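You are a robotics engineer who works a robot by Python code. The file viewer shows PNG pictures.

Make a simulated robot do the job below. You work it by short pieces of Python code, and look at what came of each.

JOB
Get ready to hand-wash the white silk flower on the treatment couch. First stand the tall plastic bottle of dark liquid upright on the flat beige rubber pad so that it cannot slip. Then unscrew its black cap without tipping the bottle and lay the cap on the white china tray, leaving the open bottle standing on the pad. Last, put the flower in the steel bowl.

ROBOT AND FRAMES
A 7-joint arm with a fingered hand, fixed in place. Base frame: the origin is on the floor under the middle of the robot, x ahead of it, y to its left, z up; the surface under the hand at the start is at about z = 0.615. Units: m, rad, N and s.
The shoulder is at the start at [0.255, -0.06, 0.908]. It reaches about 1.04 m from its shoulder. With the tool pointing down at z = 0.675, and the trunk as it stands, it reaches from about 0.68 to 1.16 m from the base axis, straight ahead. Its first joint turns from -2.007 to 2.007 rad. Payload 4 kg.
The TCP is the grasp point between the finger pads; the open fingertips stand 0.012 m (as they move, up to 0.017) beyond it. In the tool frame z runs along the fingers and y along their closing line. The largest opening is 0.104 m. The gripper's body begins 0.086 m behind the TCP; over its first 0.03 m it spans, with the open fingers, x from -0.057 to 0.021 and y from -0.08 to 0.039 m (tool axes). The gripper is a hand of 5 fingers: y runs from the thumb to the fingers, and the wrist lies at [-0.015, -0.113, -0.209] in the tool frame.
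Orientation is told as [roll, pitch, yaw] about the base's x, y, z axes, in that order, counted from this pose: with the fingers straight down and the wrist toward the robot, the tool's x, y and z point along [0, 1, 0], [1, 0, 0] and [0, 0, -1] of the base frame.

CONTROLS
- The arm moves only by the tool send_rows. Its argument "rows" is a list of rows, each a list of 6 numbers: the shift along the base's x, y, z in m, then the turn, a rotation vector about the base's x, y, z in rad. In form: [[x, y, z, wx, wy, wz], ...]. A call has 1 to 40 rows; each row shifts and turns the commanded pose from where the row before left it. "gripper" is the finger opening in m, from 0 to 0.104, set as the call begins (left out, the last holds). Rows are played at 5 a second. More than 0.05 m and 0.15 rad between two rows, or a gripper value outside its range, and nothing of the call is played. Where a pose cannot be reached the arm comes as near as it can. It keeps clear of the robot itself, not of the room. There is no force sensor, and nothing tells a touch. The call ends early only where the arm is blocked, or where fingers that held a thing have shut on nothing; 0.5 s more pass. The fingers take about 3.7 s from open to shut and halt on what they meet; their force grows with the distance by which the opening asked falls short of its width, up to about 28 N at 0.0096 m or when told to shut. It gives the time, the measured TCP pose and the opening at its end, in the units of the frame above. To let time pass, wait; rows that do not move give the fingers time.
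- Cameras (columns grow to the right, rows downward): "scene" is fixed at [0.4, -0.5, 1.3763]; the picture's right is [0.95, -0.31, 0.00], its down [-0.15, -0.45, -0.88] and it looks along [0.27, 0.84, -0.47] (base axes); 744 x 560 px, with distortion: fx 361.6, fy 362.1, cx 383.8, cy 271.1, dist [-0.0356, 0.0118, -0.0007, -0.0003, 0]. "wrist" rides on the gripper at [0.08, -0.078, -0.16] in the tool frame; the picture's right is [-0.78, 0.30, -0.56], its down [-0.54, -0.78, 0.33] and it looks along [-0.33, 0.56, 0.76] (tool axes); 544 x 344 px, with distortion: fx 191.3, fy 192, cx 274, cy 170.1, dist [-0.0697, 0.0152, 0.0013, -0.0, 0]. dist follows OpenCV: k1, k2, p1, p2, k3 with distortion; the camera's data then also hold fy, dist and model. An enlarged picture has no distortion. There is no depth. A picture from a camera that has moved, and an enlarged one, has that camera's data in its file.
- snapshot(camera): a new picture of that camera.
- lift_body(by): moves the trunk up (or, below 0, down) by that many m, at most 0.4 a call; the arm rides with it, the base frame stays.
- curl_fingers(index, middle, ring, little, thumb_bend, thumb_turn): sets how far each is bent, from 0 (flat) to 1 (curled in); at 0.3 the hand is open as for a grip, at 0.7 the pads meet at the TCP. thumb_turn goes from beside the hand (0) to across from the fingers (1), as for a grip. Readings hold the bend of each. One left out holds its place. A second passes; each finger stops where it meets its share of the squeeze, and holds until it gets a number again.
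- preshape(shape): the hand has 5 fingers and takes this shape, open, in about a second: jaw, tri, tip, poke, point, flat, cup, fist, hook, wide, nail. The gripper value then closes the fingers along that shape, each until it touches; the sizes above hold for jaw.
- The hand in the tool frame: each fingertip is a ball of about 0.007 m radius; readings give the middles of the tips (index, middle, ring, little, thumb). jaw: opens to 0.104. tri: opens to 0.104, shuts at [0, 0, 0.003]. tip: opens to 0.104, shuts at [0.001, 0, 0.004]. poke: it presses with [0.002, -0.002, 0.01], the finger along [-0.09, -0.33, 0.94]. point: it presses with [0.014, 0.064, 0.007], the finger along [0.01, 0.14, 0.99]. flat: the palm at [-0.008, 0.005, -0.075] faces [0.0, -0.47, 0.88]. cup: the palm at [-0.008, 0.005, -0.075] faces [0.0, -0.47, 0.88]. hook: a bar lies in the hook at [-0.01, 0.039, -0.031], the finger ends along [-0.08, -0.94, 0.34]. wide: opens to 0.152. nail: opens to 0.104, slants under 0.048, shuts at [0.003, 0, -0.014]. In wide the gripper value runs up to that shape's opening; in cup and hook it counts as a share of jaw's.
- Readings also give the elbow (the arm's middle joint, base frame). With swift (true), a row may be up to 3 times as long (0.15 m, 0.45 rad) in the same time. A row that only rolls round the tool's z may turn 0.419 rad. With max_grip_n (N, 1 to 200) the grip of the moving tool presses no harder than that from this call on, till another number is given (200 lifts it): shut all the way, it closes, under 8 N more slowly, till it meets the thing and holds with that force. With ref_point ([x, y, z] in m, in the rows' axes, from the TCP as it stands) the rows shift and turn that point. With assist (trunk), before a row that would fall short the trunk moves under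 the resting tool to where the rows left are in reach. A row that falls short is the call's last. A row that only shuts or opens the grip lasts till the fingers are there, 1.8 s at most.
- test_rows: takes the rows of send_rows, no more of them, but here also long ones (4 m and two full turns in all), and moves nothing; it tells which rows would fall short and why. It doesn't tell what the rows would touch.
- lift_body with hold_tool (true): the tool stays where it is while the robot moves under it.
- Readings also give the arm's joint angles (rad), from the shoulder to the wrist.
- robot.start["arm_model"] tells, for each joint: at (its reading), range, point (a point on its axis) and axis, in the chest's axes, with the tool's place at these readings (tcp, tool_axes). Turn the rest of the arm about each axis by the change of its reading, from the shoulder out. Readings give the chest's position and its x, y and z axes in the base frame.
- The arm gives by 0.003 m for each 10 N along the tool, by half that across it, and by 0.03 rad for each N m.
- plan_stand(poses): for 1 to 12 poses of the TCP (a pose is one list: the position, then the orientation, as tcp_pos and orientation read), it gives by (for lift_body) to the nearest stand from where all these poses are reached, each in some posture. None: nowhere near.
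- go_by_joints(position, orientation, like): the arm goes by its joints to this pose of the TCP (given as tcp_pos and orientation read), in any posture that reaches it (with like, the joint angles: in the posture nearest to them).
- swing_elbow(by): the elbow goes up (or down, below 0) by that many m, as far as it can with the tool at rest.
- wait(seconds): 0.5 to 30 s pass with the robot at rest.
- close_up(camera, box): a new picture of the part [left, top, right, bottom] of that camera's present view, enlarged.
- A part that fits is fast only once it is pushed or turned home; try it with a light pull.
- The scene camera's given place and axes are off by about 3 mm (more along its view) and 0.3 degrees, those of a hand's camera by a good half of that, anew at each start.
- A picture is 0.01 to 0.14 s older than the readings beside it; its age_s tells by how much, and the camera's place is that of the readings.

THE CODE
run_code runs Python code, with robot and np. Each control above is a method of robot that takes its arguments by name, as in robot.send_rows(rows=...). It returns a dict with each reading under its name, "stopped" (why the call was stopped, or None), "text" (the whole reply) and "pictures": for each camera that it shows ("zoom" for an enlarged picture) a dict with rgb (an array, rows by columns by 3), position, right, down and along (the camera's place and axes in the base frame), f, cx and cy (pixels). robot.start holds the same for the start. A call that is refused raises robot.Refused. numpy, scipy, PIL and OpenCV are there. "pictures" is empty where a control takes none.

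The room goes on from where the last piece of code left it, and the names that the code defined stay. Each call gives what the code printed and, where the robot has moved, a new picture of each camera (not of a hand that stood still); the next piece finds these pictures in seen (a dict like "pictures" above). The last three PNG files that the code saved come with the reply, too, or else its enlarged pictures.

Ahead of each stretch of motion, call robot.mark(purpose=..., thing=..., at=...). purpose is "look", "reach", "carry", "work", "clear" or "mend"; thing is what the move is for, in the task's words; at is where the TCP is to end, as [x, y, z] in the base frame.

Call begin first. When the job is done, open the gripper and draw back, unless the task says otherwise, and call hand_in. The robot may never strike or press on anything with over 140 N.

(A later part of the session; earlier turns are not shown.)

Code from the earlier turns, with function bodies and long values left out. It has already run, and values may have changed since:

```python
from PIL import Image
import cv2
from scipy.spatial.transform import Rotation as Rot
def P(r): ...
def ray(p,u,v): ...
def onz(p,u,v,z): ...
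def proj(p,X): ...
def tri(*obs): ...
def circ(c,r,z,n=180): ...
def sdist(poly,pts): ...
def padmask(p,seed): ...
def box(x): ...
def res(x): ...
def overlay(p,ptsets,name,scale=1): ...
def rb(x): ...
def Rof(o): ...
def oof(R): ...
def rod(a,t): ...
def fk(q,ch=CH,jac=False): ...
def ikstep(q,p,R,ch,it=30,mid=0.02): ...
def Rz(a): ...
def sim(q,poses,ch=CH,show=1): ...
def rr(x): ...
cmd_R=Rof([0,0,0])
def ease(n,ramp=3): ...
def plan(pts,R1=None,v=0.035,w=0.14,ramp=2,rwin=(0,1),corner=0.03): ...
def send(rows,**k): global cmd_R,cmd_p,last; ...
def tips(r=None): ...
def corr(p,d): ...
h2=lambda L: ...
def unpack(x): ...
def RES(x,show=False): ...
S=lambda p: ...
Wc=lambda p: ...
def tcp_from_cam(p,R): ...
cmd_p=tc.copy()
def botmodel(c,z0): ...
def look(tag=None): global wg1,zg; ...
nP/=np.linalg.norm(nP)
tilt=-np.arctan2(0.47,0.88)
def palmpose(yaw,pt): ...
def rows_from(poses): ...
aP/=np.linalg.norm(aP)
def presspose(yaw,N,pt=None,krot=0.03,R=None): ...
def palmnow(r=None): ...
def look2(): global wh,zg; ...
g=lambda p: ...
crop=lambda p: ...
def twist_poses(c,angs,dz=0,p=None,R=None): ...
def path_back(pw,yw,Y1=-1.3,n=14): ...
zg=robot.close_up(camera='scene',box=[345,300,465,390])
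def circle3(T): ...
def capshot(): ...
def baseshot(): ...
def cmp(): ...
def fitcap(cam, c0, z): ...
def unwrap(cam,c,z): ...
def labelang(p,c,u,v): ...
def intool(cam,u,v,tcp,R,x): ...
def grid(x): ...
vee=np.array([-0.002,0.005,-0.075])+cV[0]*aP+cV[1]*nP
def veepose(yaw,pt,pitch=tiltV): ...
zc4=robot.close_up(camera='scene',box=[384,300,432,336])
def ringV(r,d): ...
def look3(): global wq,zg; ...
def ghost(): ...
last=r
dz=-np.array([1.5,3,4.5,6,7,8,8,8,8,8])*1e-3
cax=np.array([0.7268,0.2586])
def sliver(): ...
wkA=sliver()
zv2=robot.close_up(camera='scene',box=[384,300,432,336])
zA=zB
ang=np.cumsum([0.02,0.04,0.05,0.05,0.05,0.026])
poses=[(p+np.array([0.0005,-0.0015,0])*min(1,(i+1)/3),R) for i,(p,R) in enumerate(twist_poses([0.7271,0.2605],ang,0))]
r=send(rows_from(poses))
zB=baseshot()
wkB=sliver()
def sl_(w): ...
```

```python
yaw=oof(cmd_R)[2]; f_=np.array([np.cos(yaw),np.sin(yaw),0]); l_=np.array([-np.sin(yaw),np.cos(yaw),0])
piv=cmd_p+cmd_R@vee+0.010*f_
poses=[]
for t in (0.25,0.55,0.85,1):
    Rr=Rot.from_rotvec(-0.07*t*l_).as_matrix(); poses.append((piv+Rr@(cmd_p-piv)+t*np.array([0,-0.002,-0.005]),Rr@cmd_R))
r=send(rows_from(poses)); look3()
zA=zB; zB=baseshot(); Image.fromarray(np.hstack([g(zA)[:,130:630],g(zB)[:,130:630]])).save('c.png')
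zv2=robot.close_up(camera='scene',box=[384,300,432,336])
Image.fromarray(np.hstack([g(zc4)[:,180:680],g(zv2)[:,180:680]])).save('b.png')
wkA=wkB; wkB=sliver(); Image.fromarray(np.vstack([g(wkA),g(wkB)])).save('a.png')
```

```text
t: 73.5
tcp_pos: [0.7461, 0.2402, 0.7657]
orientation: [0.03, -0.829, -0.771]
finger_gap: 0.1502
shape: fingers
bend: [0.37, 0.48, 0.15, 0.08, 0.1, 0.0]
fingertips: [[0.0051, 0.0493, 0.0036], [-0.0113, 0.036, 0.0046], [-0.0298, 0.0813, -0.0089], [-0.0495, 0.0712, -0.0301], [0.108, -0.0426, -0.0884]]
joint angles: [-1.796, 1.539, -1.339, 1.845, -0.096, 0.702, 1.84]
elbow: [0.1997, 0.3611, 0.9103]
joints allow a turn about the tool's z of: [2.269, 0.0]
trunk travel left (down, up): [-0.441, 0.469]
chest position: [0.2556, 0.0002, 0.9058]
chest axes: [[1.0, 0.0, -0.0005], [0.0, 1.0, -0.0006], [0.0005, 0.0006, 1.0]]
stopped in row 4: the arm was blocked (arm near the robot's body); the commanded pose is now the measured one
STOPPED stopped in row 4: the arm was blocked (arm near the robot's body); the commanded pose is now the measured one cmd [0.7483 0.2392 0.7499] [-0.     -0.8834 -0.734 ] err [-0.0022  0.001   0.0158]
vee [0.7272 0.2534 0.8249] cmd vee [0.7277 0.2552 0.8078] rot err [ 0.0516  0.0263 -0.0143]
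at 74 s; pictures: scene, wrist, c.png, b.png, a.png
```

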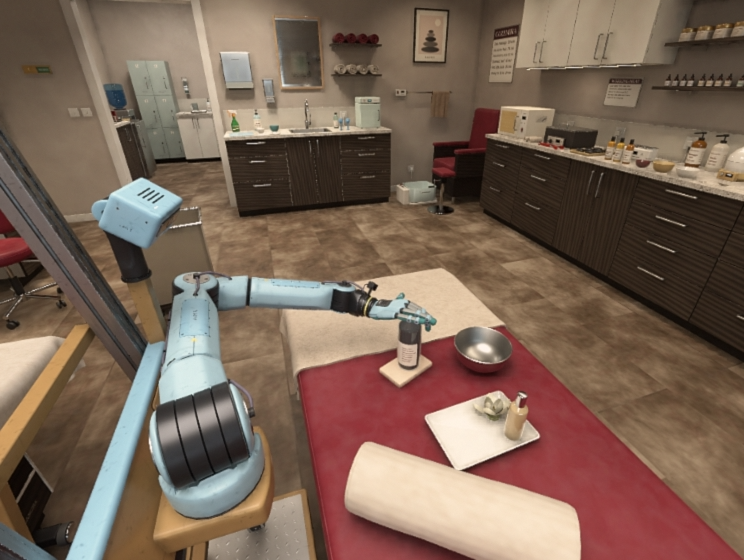

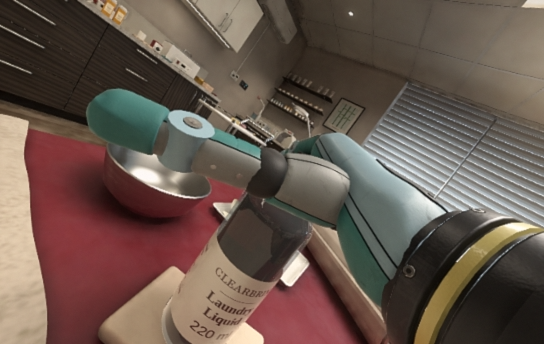

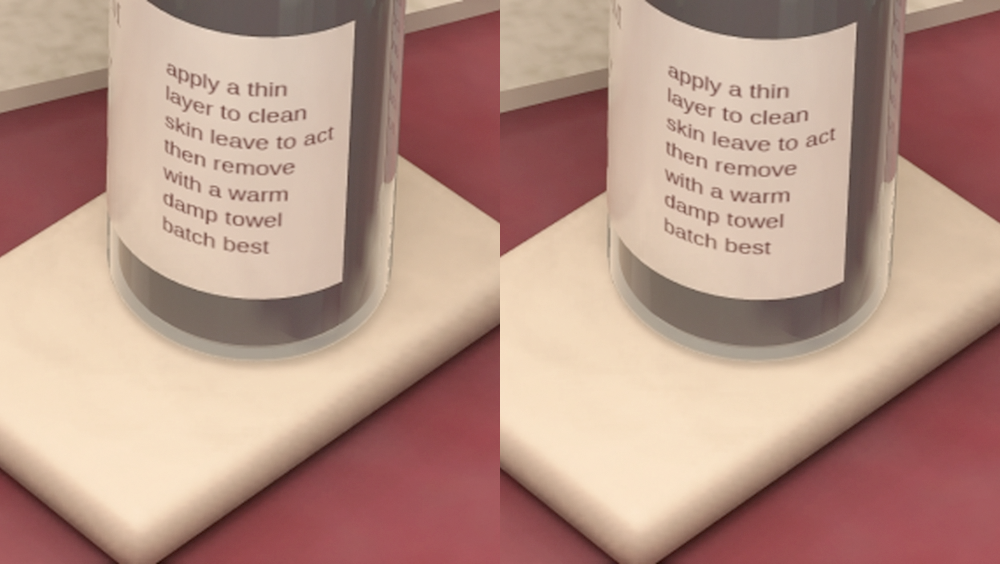

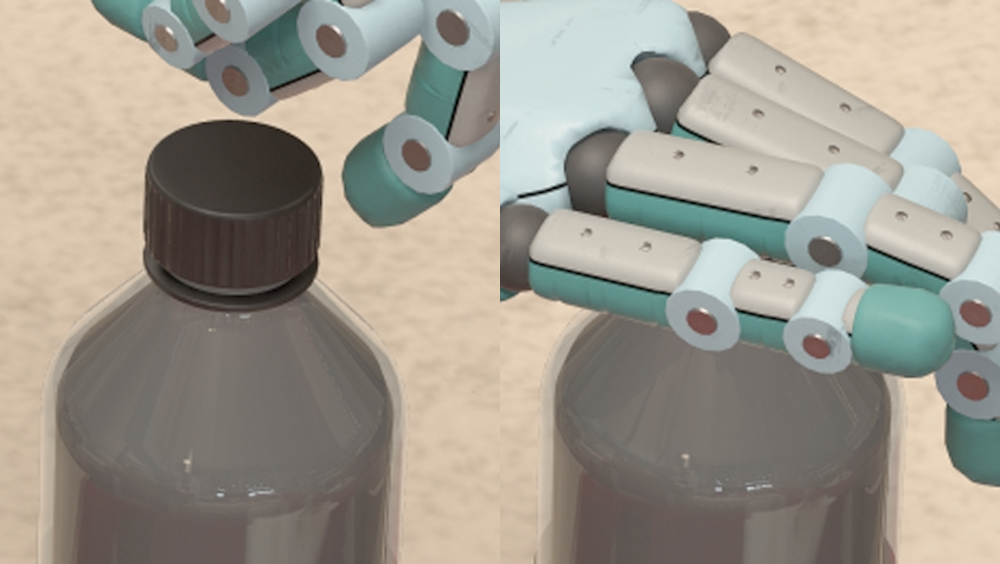

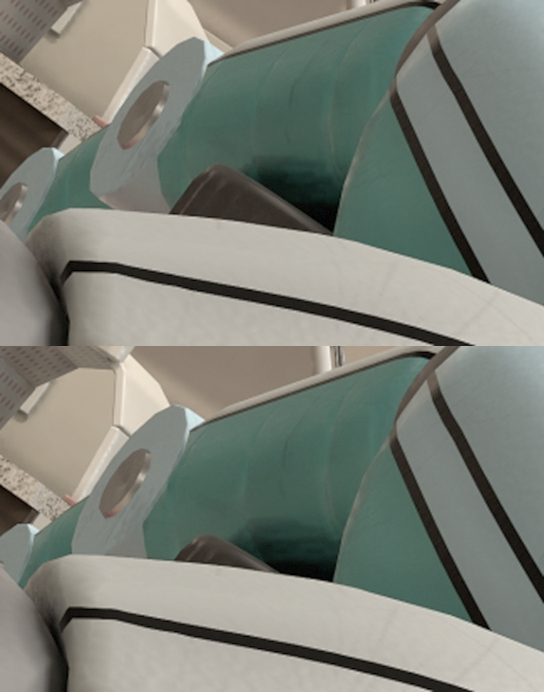

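```python
robot.mark(purpose='mend',thing='black cap',at=[0.746,0.240,0.822])
cmd_p=np.array(last['tcp_pos'])-[0,0,0.003]; cmd_R=Rof(last['orientation'])
r=send([[0,0,0.004,0,0,0],[0,0,0.007,0,0,0],[0,0,0.014,0,0,0],[0,0,0.02,0,0,0],[0,0,0.013,0,0,0]])
r=robot.swing_elbow(by=0.25); last=r; print(r['text'])
look3()
zc5=robot.close_up(camera='scene',box=[384,300,432,336])
wc5=robot.close_up(camera='wrist',box=[230,195,300,255])
Image.fromarray(cv2.resize(np.hstack([g(zc4)[100:340,290:540],g(zc5)[100:340,290:540]]),None,fx=2.4,fy=2.4,interpolation=cv2.INTER_CUBIC)).save('c.png')
Image.fromarray(cv2.resize(g(wc5),None,fx=2,fy=2,interpolation=cv2.INTER_CUBIC)).save('a.png')
```

```text
t: 74.2
tcp_pos: [0.7464, 0.2382, 0.7658]
orientation: [0.03, -0.827, -0.772]
finger_gap: 0.1492
shape: fingers
bend: [0.4, 0.48, 0.15, 0.08, 0.1, 0.0]
fingertips: [[0.006, 0.0468, 0.0052], [-0.0113, 0.036, 0.0046], [-0.0298, 0.0813, -0.0089], [-0.0495, 0.0712, -0.0301], [0.108, -0.0426, -0.0884]]
joint angles: [-1.796, 1.536, -1.34, 1.847, -0.096, 0.7, 1.838]
elbow: [0.199, 0.3616, 0.9102]
joints allow a turn about the tool's z of: [2.269, 0.0]
trunk travel left (down, up): [-0.442, 0.468]
chest position: [0.2557, 0.0003, 0.9058]
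chest axes: [[1.0, 0.0, -0.0007], [0.0, 1.0, -0.0007], [0.0007, 0.0007, 1.0]]
stopped in row 2: the arm was blocked; the commanded pose is now the measured one
STOPPED stopped in row 2: the arm was blocked; the commanded pose is now the measured one cmd [0.7461 0.2402 0.8207] [ 0.03  -0.829 -0.771] err [ 0.0003 -0.002  -0.0549]
t: 76.8
tcp_pos: [0.7465, 0.2383, 0.7663]
orientation: [0.032, -0.826, -0.774]
finger_gap: 0.1449
shape: fingers
bend: [0.46, 0.48, 0.15, 0.08, 0.09, 0.0]
fingertips: [[0.0056, 0.0377, 0.0054], [-0.0113, 0.036, 0.0046], [-0.0298, 0.0813, -0.0089], [-0.0495, 0.0712, -0.0301], [0.108, -0.0426, -0.0884]]
joint angles: [-1.073, 0.871, -0.148, 1.847, -1.34, 1.445, 2.719]
elbow: [0.4282, 0.2453, 1.1508]
trunk travel left (down, up): [-0.442, 0.468]
chest position: [0.2561, 0.0011, 0.9057]
chest axes: [[1.0, 0.0, -0.0008], [0.0, 1.0, -0.0005], [0.0008, 0.0005, 1.0]]
vee [0.7277 0.2513 0.8255] cmd vee [0.7272 0.2534 0.8799] rot err [ 0.0031  0.0012 -0.0015]
at 77 s; pictures: scene, wrist, b.png, c.png, a.png
```

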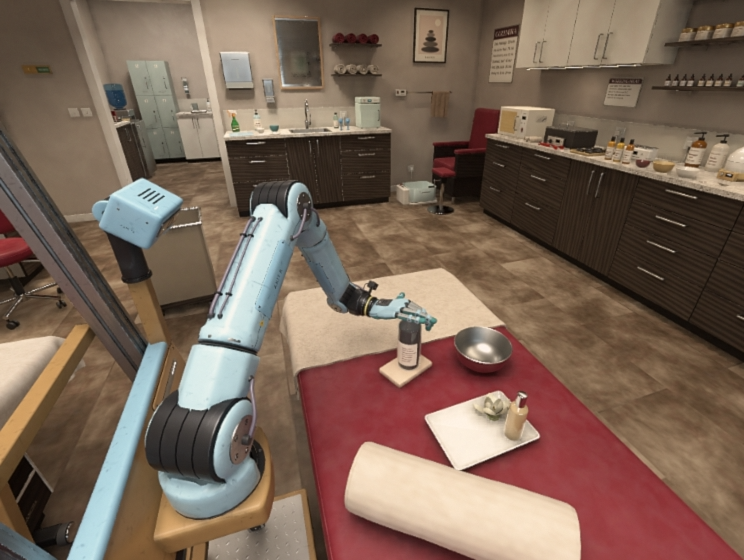

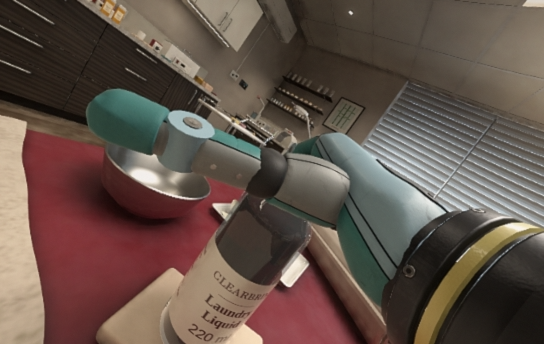

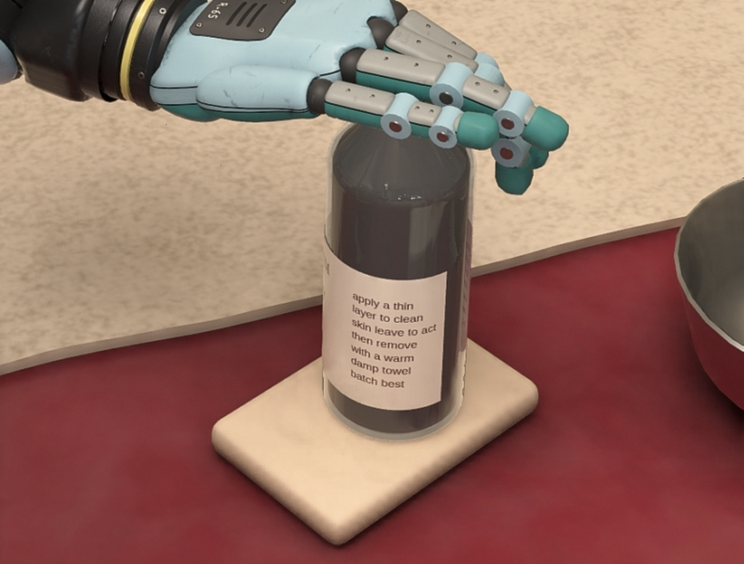

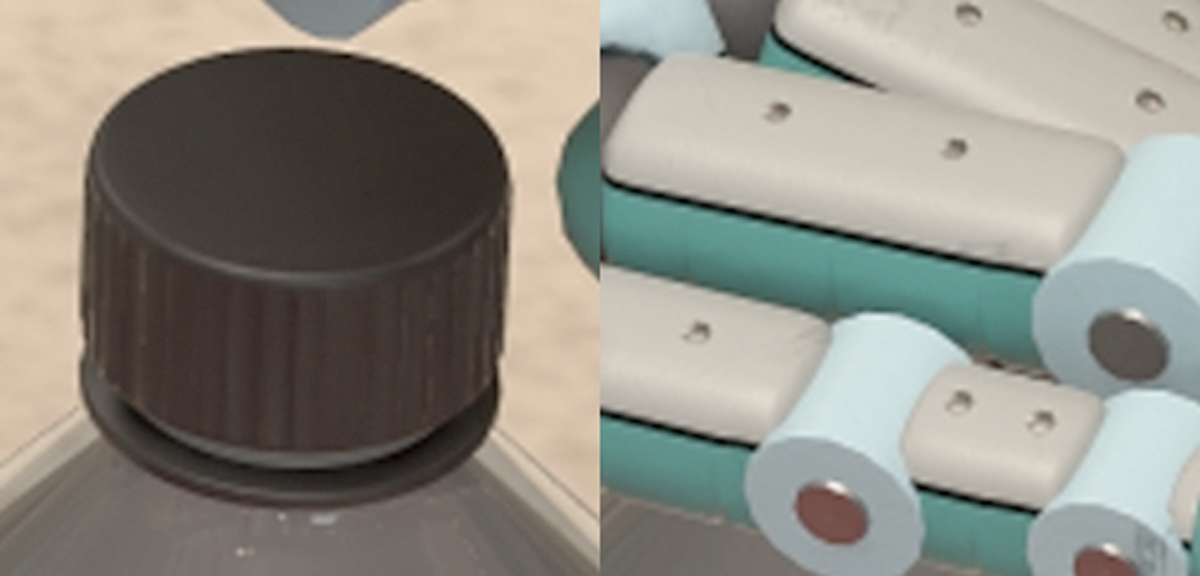

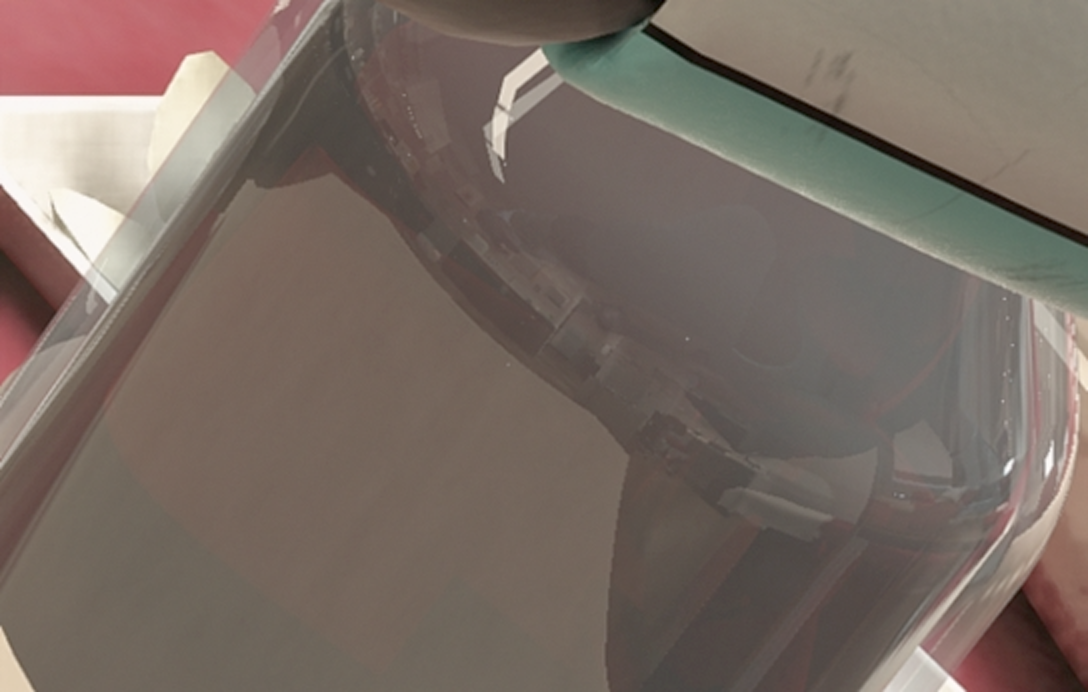

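```python
def resync():
    global cmd_p,cmd_R
    cmd_p=np.array(last['tcp_pos']); cmd_R=Rof(last['orientation'])
resync()
rows=[[0,0,0.008,0,0,0],[0,0.002,0.016,0,0,0],[0,0.003,0.022,0,0,0],[0,0.002,0.012,0,0,0]]
print(robot.test_rows(rows=rows)['text'])
r=send(rows)
if r['stopped']: resync()
look3()
zc5=robot.close_up(camera='scene',box=[384,300,432,336])
wc5=robot.close_up(camera='wrist',box=[230,195,300,255])
Image.fromarray(cv2.resize(np.hstack([g(zc4)[100:340,290:540],g(zc5)[100:340,290:540]]),None,fx=2.4,fy=2.4,interpolation=cv2.INTER_CUBIC)).save('c.png')
Image.fromarray(cv2.resize(g(wc5),None,fx=2,fy=2,interpolation=cv2.INTER_CUBIC)).save('a.png')
```

```text
every row is in reach
fingertips at the last pose, as now bent (base frame): [[0.772, 0.231, 0.848], [0.759, 0.219, 0.846], [0.761, 0.191, 0.888], [0.731, 0.191, 0.894], [0.751, 0.389, 0.852]]
t: 78.0
tcp_pos: [0.7468, 0.246, 0.8236]
orientation: [0.028, -0.83, -0.769]
finger_gap: 0.142
shape: fingers
bend: [0.51, 0.48, 0.15, 0.08, 0.09, 0.0]
fingertips: [[0.0049, 0.0314, 0.0047], [-0.0113, 0.036, 0.0046], [-0.0298, 0.0813, -0.0089], [-0.0495, 0.0712, -0.0301], [0.108, -0.0426, -0.0884]]
joint angles: [-1.089, 0.768, -0.161, 1.847, -1.337, 1.471, 2.616]
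elbow: [0.4114, 0.2229, 1.1842]
joints allow a turn about the tool's z of: [2.269, -1.92]
trunk travel left (down, up): [-0.442, 0.468]
chest position: [0.2562, 0.0012, 0.9056]
chest axes: [[1.0, 0.0, -0.001], [0.0, 1.0, -0.0006], [0.001, 0.0006, 1.0]]
STOPPED None cmd [0.7465 0.2453 0.8243] [ 0.032 -0.826 -0.774] err [ 0.0003  0.0007 -0.0007]
vee [0.7279 0.2593 0.8828] cmd vee [0.7277 0.2583 0.8835] rot err [-0.0047 -0.001   0.0021]
at 78 s; pictures: scene, wrist, b.png, c.png, a.png
```

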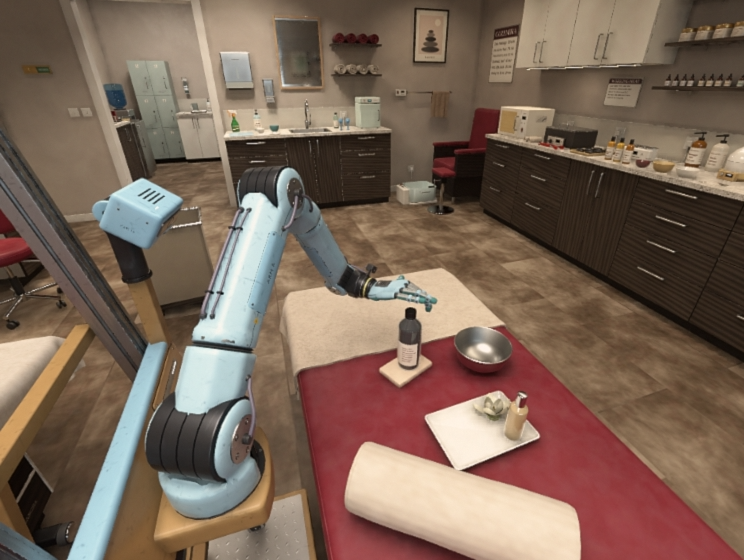

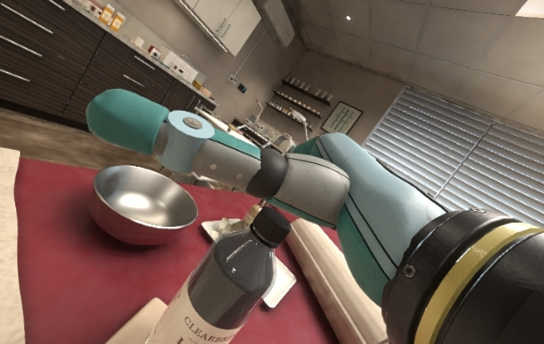

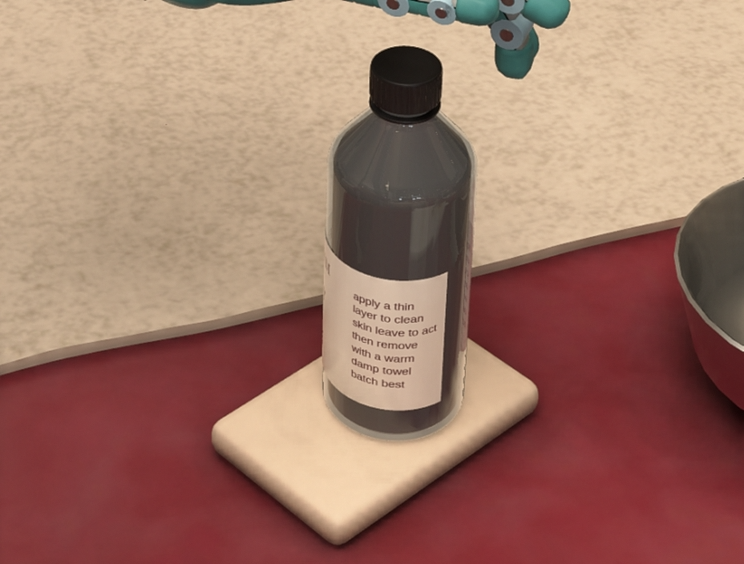

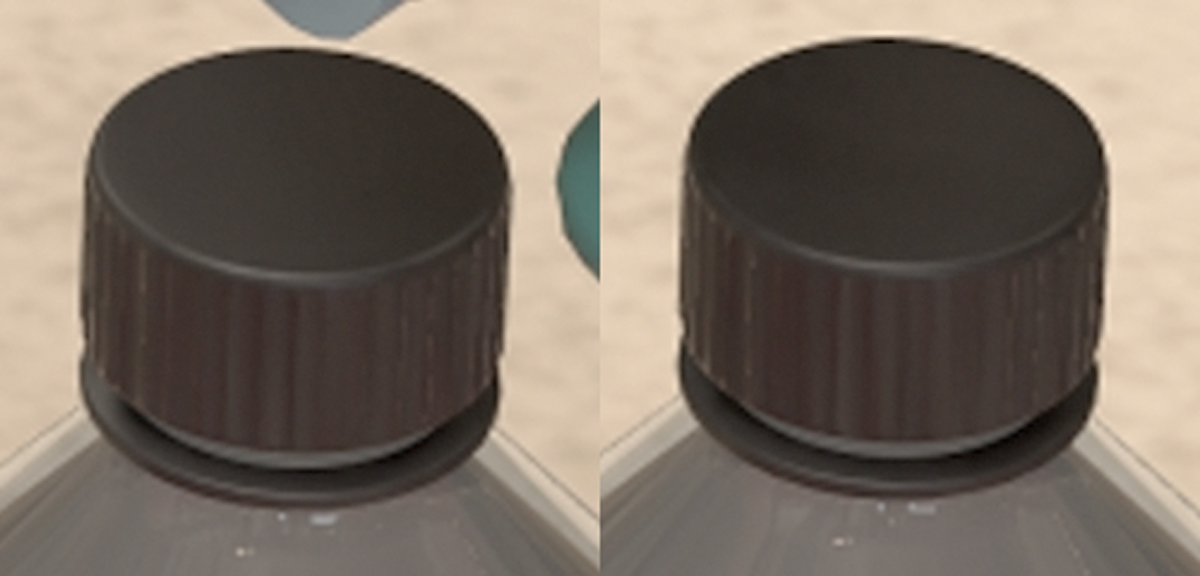

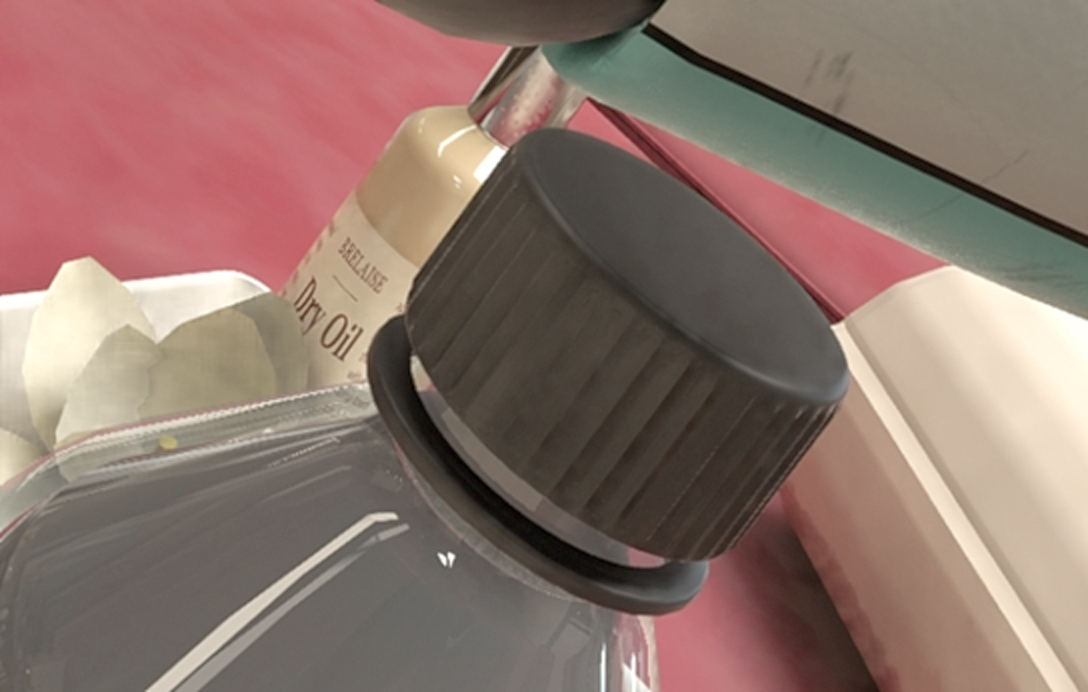

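```python
print(onz(S(zc5),413,165,0.8235))
alpha=np.radians(23); tiltV=tilt-alpha
th=np.radians(45); m=np.array([0.0255,-0.014])+0.0085*np.array([-np.sin(th),np.cos(th)]); av=m[0]-m[1]/np.tan(th)
ar=av-0.0304*np.sin(th-alpha)/np.sin(th); cV=np.array([ar+0.016*np.cos(alpha),0.016*np.sin(alpha)]); print(av,ar,cV)
vee=np.array([-0.005,0.005,-0.075])+cV[0]*aP+cV[1]*nP; print('vee',vee,tiltV)
upV=np.cos(alpha)*aP+np.sin(alpha)*nP; dnV=-np.sin(alpha)*aP+np.cos(alpha)*nP
ct=np.array([0.7272,0.2597,0.8235])
for YV in (-0.8,-1.1):
    poses=[veepose(YV,ct+[0,0,0.02])]+[veepose(YV+a,ct-[0,0,min(0.02,0.05*a)]) for a in np.arange(0,2.0,0.06)]
    print(YV,robot.test_rows(rows=rows_from(poses).tolist())['text'])
sim(np.array(last['joint angles']),poses,show=3);
```

```text
[0.7277 0.2598 0.8235]
0.027479184719828693 0.011374063480948427 [0.0261 0.0063]
vee [-0.005   0.0251 -0.0572] -0.8919726767856051
-0.8 would fall short: row 23, 24, 25, 26, 27, 28, 29, 30, 31, 32, 33, 34, 35 (row 23: joint 5, 7 at its end (1 is at the shoulder); short by 0.001 m and 0.07 rad; another posture of the arm reaches the last pose; with assist the robot looks for a place from which the rows are in reach)
fingertips at the last pose, as now bent (base frame): [[0.738, 0.311, 0.764], [0.753, 0.307, 0.768], [0.779, 0.319, 0.81], [0.789, 0.291, 0.817], [0.597, 0.239, 0.773]]
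-1.1 would fall short: row 28, 29, 30, 31, 32, 33, 34, 35 (row 28: joint 5, 7 at its end (1 is at the shoulder); short by 0.0 m and 0.07 rad; another posture of the arm reaches the last pose; with assist the robot looks for a place from which the rows are in reach)
fingertips at the last pose, as now bent (base frame): [[0.752, 0.306, 0.764], [0.765, 0.297, 0.768], [0.794, 0.302, 0.81], [0.795, 0.272, 0.817], [0.597, 0.279, 0.773]]
0 [0.743 0.24  0.786] [ 0.   -0.81 -1.1 ] [-1.07  0.95 -0.2   1.57 -1.02  1.64  2.51] elb [0.44 0.26 1.12] wr [0.63 0.44 0.85] 0.0 0.0
3 [0.745 0.242 0.76 ] [ 0.   -0.81 -0.98] [-1.17  0.98 -0.33  1.65 -1.03  1.47  2.54] elb [0.41 0.28 1.11] wr [0.6  0.42 0.82] 0.0 0.0
6 [0.748 0.246 0.751] [ 0.   -0.81 -0.8 ] [-1.27  0.97 -0.42  1.77 -1.13  1.28  2.61] elb [0.38 0.29 1.12] wr [0.58 0.4  0.81] 0.0 0.0
9 [0.75  0.25  0.746] [ 0.   -0.81 -0.62] [-1.36  0.97 -0.51  1.89 -1.28  1.12  2.71] elb [0.35 0.3  1.12] wr [0.55 0.37 0.81] 0.0 0.0
12 [0.751 0.254 0.746] [ 0.   -0.81 -0.44] [-1.41  0.96 -0.57  2.01 -1.49  1.    2.87] elb [0.33 0.3  1.12] wr [0.54 0.34 0.81] 0.0 0.0
15 [0.752 0.258 0.746] [ 0.   -0.81 -0.26] [-1.26  0.87 -0.39  2.12 -1.82  1.12  3.  ] elb [0.38 0.27 1.15] wr [0.53 0.3  0.81] 0.0013 0.034
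18 [0.752 0.263 0.746] [ 0.   -0.81 -0.08] [-0.81  0.8   0.1   2.21 -2.18  1.44  2.99] elb [0.48 0.18 1.17] wr [0.52 0.27 0.81] 0.0 0.0
21 [0.751 0.267 0.746] [-0.   -0.81  0.1 ] [-0.56  0.81  0.3   2.29 -2.46  1.54  2.93] elb [0.53 0.13 1.17] wr [0.52 0.23 0.81] 0.0 0.0
24 [0.749 0.271 0.746] [-0.   -0.81  0.28] [-0.35  0.84  0.44  2.34 -2.75  1.57  2.84] elb [0.57 0.07 1.16] wr [0.53 0.19 0.81] 0.0 0.0
27 [0.747 0.275 0.746] [-0.   -0.81  0.46] [-0.45  0.79  0.22  2.37 -2.86  1.49  2.99] elb [0.55 0.09 1.18] wr [0.55 0.16 0.81] 0.0273 0.118
30 [0.744 0.278 0.746] [-0.   -0.81  0.64] [-0.44  0.77  0.12  2.42 -2.86  1.48  3.  ] elb [0.55 0.08 1.19] wr [0.55 0.12 0.81] 0.0901 0.38
33 [0.74  0.281 0.746] [-0.   -0.81  0.82] [-0.38  0.74  0.07  2.48 -2.86  1.49  3.  ] elb [0.55 0.06 1.19] wr [0.55 0.08 0.82] 0.1539 0.651
34 [0.739 0.282 0.746] [-0.   -0.81  0.88] [-0.37  0.73  0.05  2.5  -2.86  1.5   3.  ] elb [0.55 0.05 1.2 ] wr [0.55 0.07 0.82] 0.1754 0.742
at 78 s; pictures: scene, wrist
```

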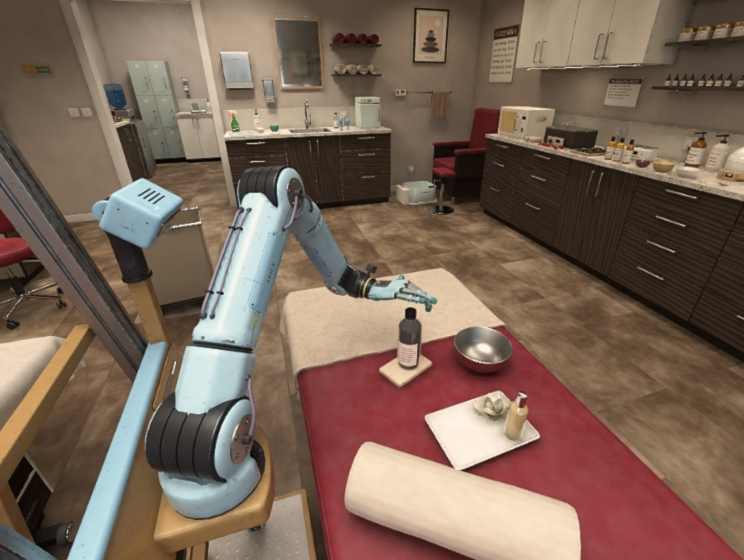

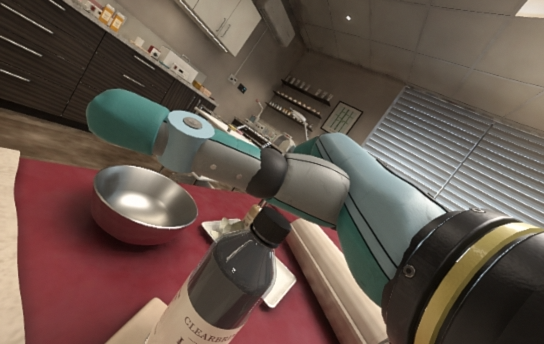

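```python
YV=-1.25
robot.mark(purpose='reach',thing='black cap',at=veepose(YV,ct,tiltV)[0].tolist())
r=robot.curl_fingers(thumb_turn=0.27); last=r
va=cmd_p+cmd_R@vee; o0=oof(cmd_R); poses=[]
for t in ease(7,1):
    R=Rof(o0+(np.array([0,tiltV,YV])-o0)*t); poses.append((va+(ct+[0,0,0.006]-va)*t-R@vee,R))
poses+=[veepose(YV,ct+[0,0,d],tiltV) for d in (0.003,0,-0.003)]
r=send(rows_from(poses)); look3(); zfree=zg
def sliver(): return robot.close_up(camera='wrist',box=[272,135,342,180])
wkB=sliver(); Image.fromarray(cv2.resize(g(wkB),None,fx=2,fy=2,interpolation=cv2.INTER_CUBIC)).save('b.png')
zv2=robot.close_up(camera='scene',box=[384,300,432,336])
Image.fromarray(np.hstack([g(zc5)[:,180:680],g(zv2)[:,180:680]])).save('c.png'); zB=baseshot()
```

```text
t: 81.3
tcp_pos: [0.7416, 0.2354, 0.7686]
orientation: [-0.004, -0.892, -1.249]
finger_gap: 0.1269
shape: fingers
bend: [0.48, 0.48, 0.15, 0.09, 0.09, 0.26]
fingertips: [[0.0058, 0.0347, 0.0056], [-0.0113, 0.036, 0.0046], [-0.0298, 0.0813, -0.0089], [-0.0495, 0.0712, -0.0301], [0.0942, -0.0604, -0.0527]]
joint angles: [-1.098, 1.066, -0.298, 1.44, -0.901, 1.738, 2.471]
elbow: [0.4446, 0.2819, 1.0787]
joints allow a turn about the tool's z of: [1.222, -5.236]
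trunk travel left (down, up): [-0.442, 0.468]
chest position: [0.256, 0.0011, 0.9059]
chest axes: [[1.0, 0.0, -0.0007], [0.0, 1.0, -0.0006], [0.0007, 0.0006, 1.0]]
STOPPED None cmd [0.741  0.234  0.7651] [-0.    -0.892 -1.25 ] err [0.0006 0.0014 0.0035]
vee [0.728  0.2612 0.824 ] cmd vee [0.7272 0.2597 0.8205] rot err [-0.0008  0.0024 -0.0021]
at 81 s; pictures: scene, wrist, a.png, b.png, c.png
```

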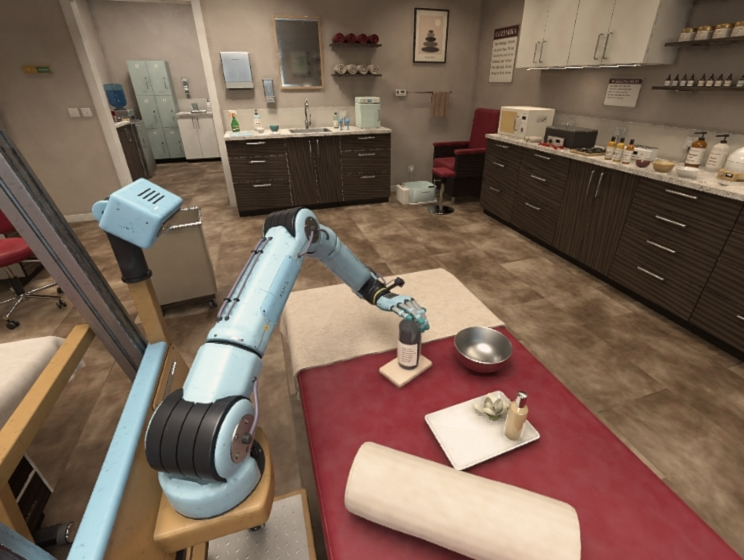

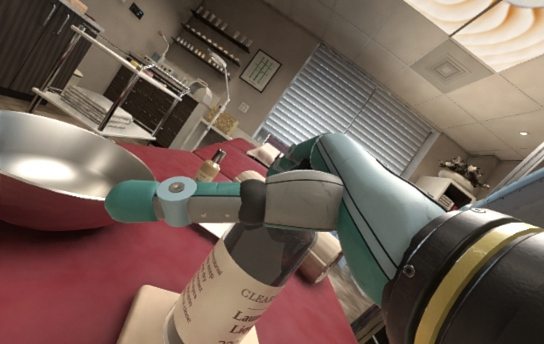

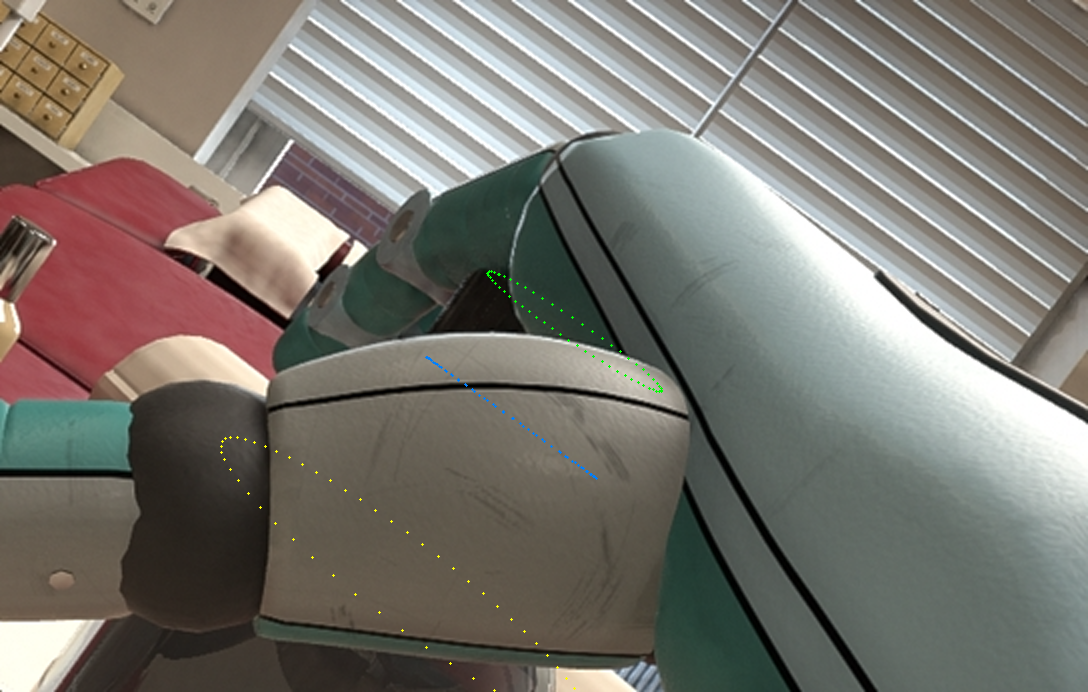

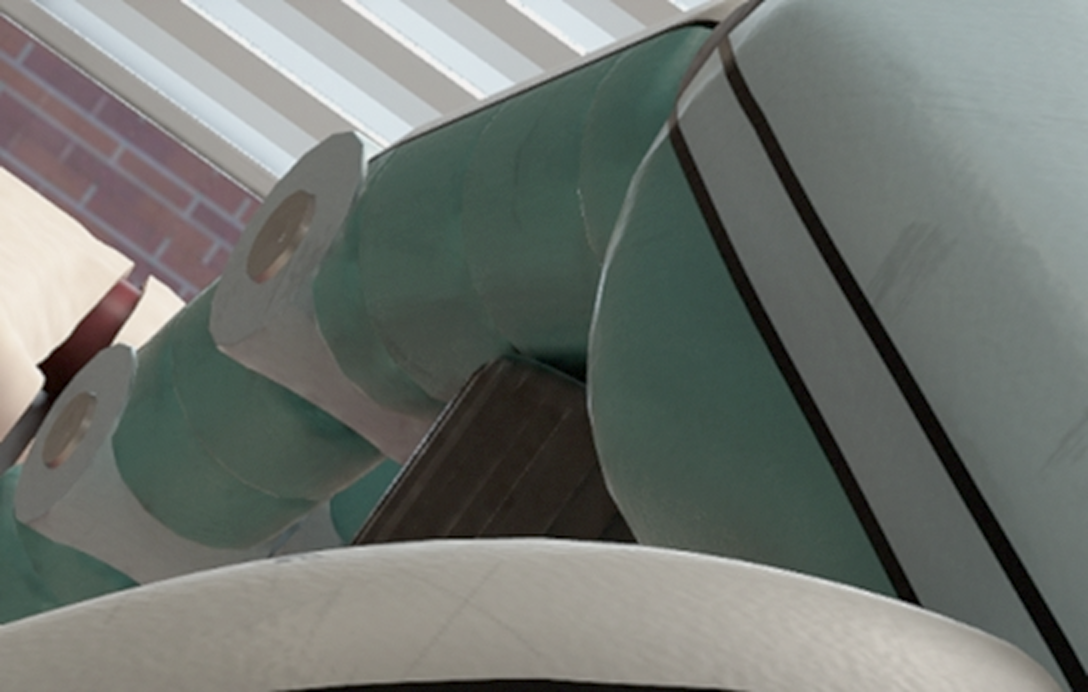

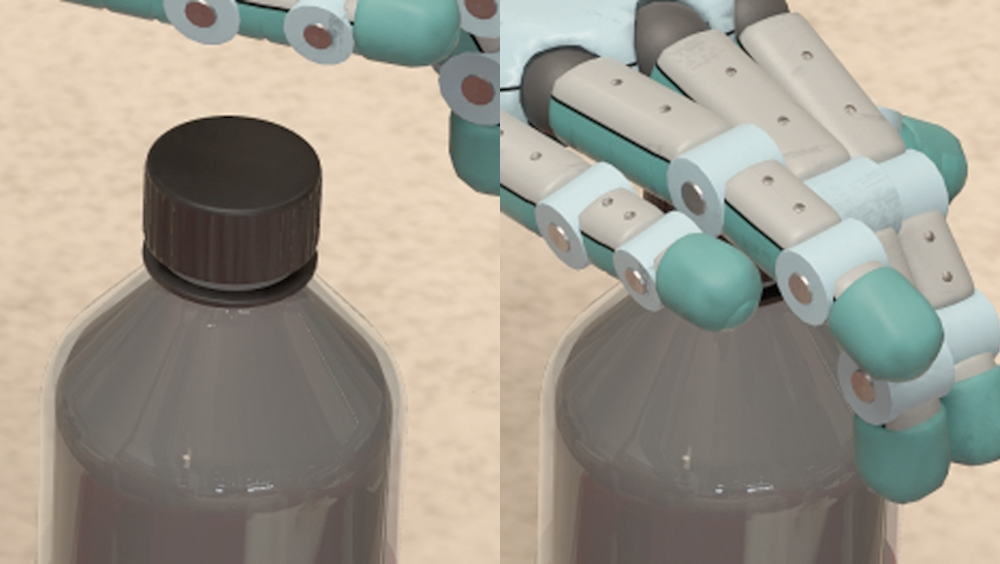

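```python
robot.mark(purpose='work',thing='black cap',at=cmd_p.tolist())
def after():
    global zA,zB,wkA,wkB,zv2
    look3(); zA=zB; wkA=wkB
    zB=baseshot(); Image.fromarray(np.hstack([g(zA)[:,130:630],g(zB)[:,130:630]])).save('b.png')
    wkB=sliver()
    def s_(w):
        a=P(w)['rgb'][50:290,90:340].astype(float); return cv2.resize(np.clip((a/np.median(a[170:210,140:190]))**0.75*110,0,255).astype(np.uint8),None,fx=2.4,fy=2.4,interpolation=cv2.INTER_CUBIC)
    Image.fromarray(np.hstack([s_(wkA),s_(wkB)])).save('a.png')
    zv2=robot.close_up(camera='scene',box=[384,300,432,336])
    Image.fromarray(np.hstack([g(zc5)[:,180:680],g(zv2)[:,180:680]])).save('c.png')
ang=np.cumsum([0,0.005,0.015,0.03,0.04,0.04,0.04,0.035,0.02,0.01]); dz=-np.array([2.5,5,7,8.5,9.5,10,10,10,10,10])*1e-3
cax=np.array([0.7272,0.2597])
r=send(rows_from(twist_poses(cax,ang,dz))); after()
```

```text
t: 83.6
tcp_pos: [0.7476, 0.2381, 0.7644]
orientation: [0.021, -0.883, -1.04]
finger_gap: 0.1308
shape: fingers
bend: [0.44, 0.48, 0.15, 0.09, 0.08, 0.26]
fingertips: [[0.0053, 0.0405, 0.0039], [-0.0113, 0.036, 0.0046], [-0.0298, 0.0813, -0.0089], [-0.0495, 0.0712, -0.0301], [0.0942, -0.0604, -0.0527]]
joint angles: [-1.152, 1.007, -0.309, 1.607, -1.044, 1.559, 2.555]
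elbow: [0.4204, 0.281, 1.0989]
joints allow a turn about the tool's z of: [1.745, -5.411]
trunk travel left (down, up): [-0.442, 0.468]
chest position: [0.2546, 0.0001, 0.9056]
chest axes: [[1.0, 0.0, -0.0001], [0.0, 1.0, -0.0002], [0.0001, 0.0002, 1.0]]
STOPPED None cmd [0.7466 0.2379 0.7551] [ 0.    -0.892 -1.015] err [0.001  0.0002 0.0093]
vee [0.728  0.2593 0.82  ] cmd vee [0.7272 0.2597 0.8105] rot err [ 0.0145 -0.0067 -0.0087]
at 84 s; pictures: scene, wrist, b.png, a.png, c.png
```

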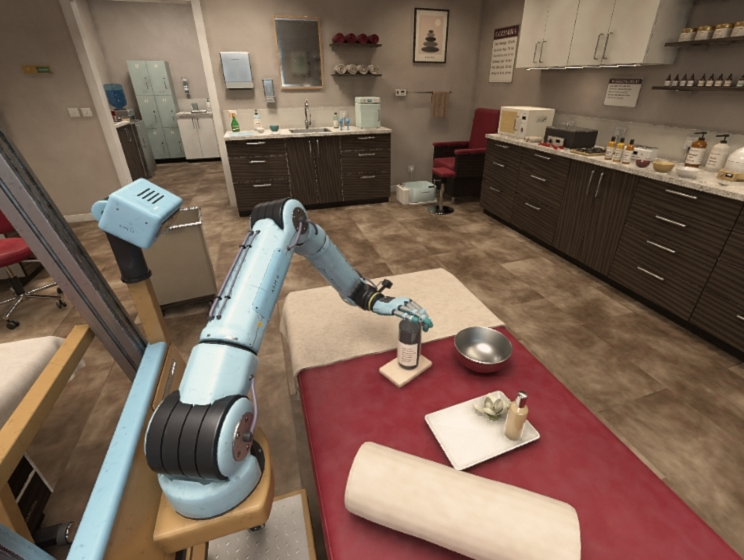

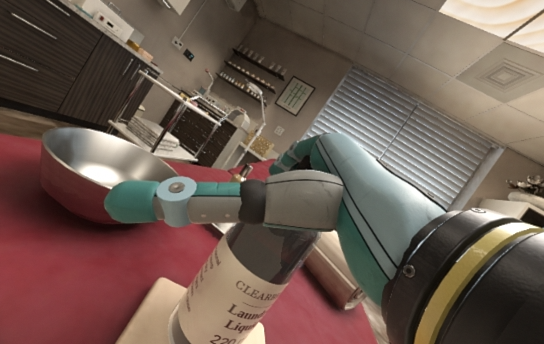

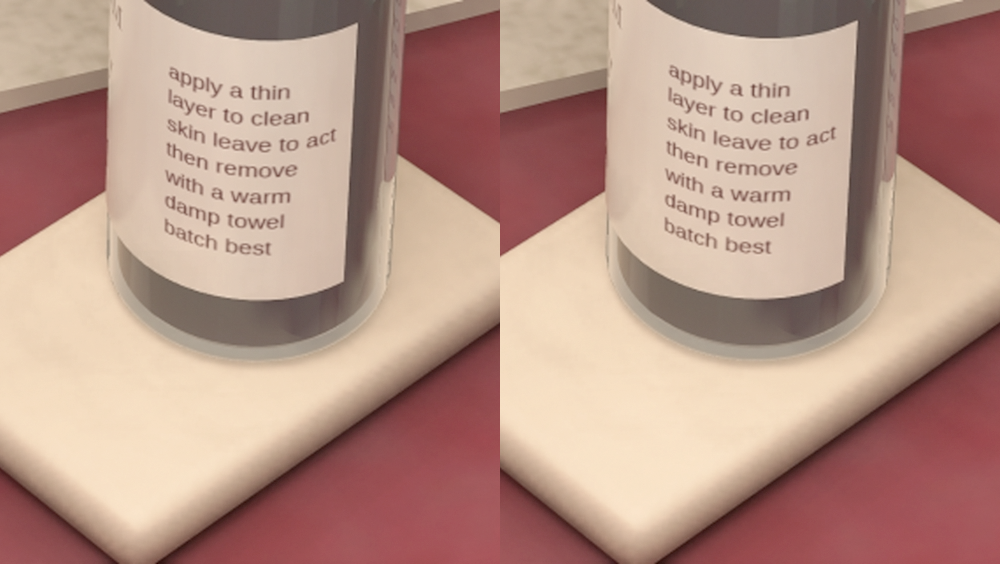

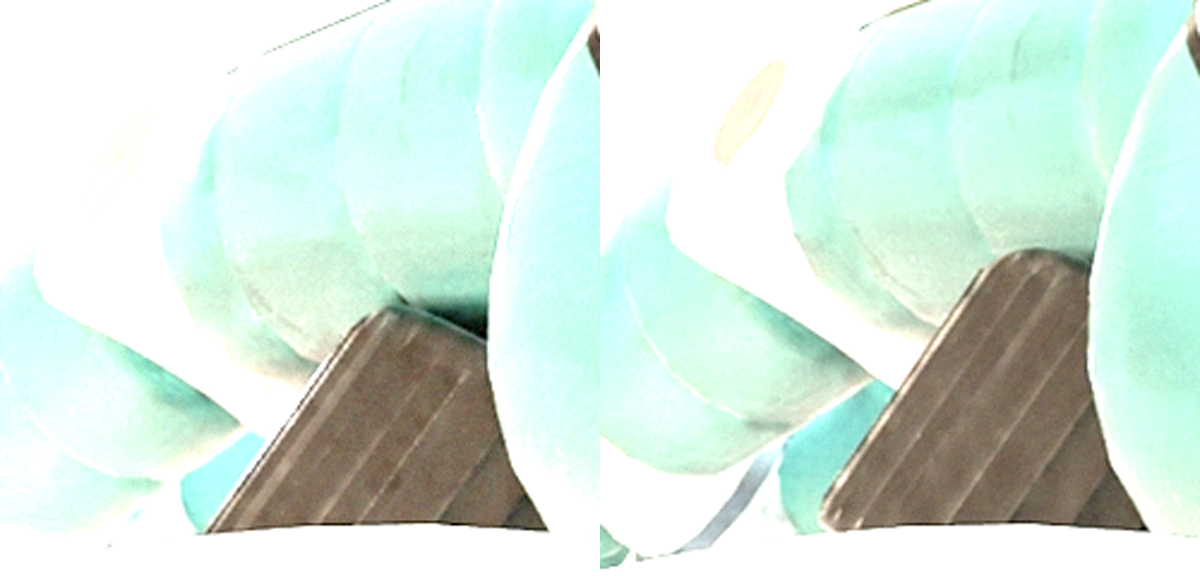

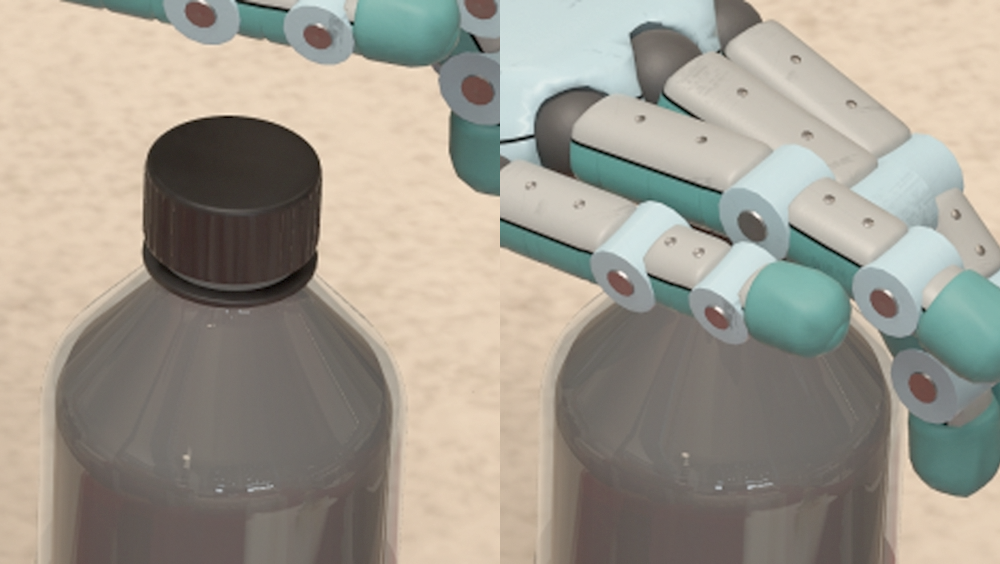

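```python
ang=np.cumsum([0.02,0.04,0.05,0.05,0.05,0.026])
r=send(rows_from(twist_poses(cax,ang,0))); after()
```

```text
t: 85.2
tcp_pos: [0.7521, 0.244, 0.7648]
orientation: [0.024, -0.879, -0.812]
finger_gap: 0.1314
shape: fingers
bend: [0.43, 0.48, 0.15, 0.09, 0.08, 0.26]
fingertips: [[0.0049, 0.0419, 0.0047], [-0.0113, 0.036, 0.0046], [-0.0298, 0.0813, -0.0089], [-0.0495, 0.0712, -0.0301], [0.0942, -0.0604, -0.0527]]
joint angles: [-1.204, 0.949, -0.332, 1.777, -1.227, 1.395, 2.658]
elbow: [0.3983, 0.2797, 1.1216]
joints allow a turn about the tool's z of: [2.094, -5.934]
trunk travel left (down, up): [-0.442, 0.468]
chest position: [0.2546, 0.0, 0.9056]
chest axes: [[1.0, 0.0, -0.0001], [0.0, 1.0, -0.0002], [0.0001, 0.0002, 1.0]]
STOPPED None cmd [0.7512 0.243  0.7551] [ 0.    -0.892 -0.779] err [0.0009 0.001  0.0097]
vee [0.7283 0.2599 0.8205] cmd vee [0.7272 0.2597 0.8105] rot err [ 0.0199 -0.0018 -0.0144]
at 85 s; pictures: scene, wrist, b.png, a.png, c.png
```

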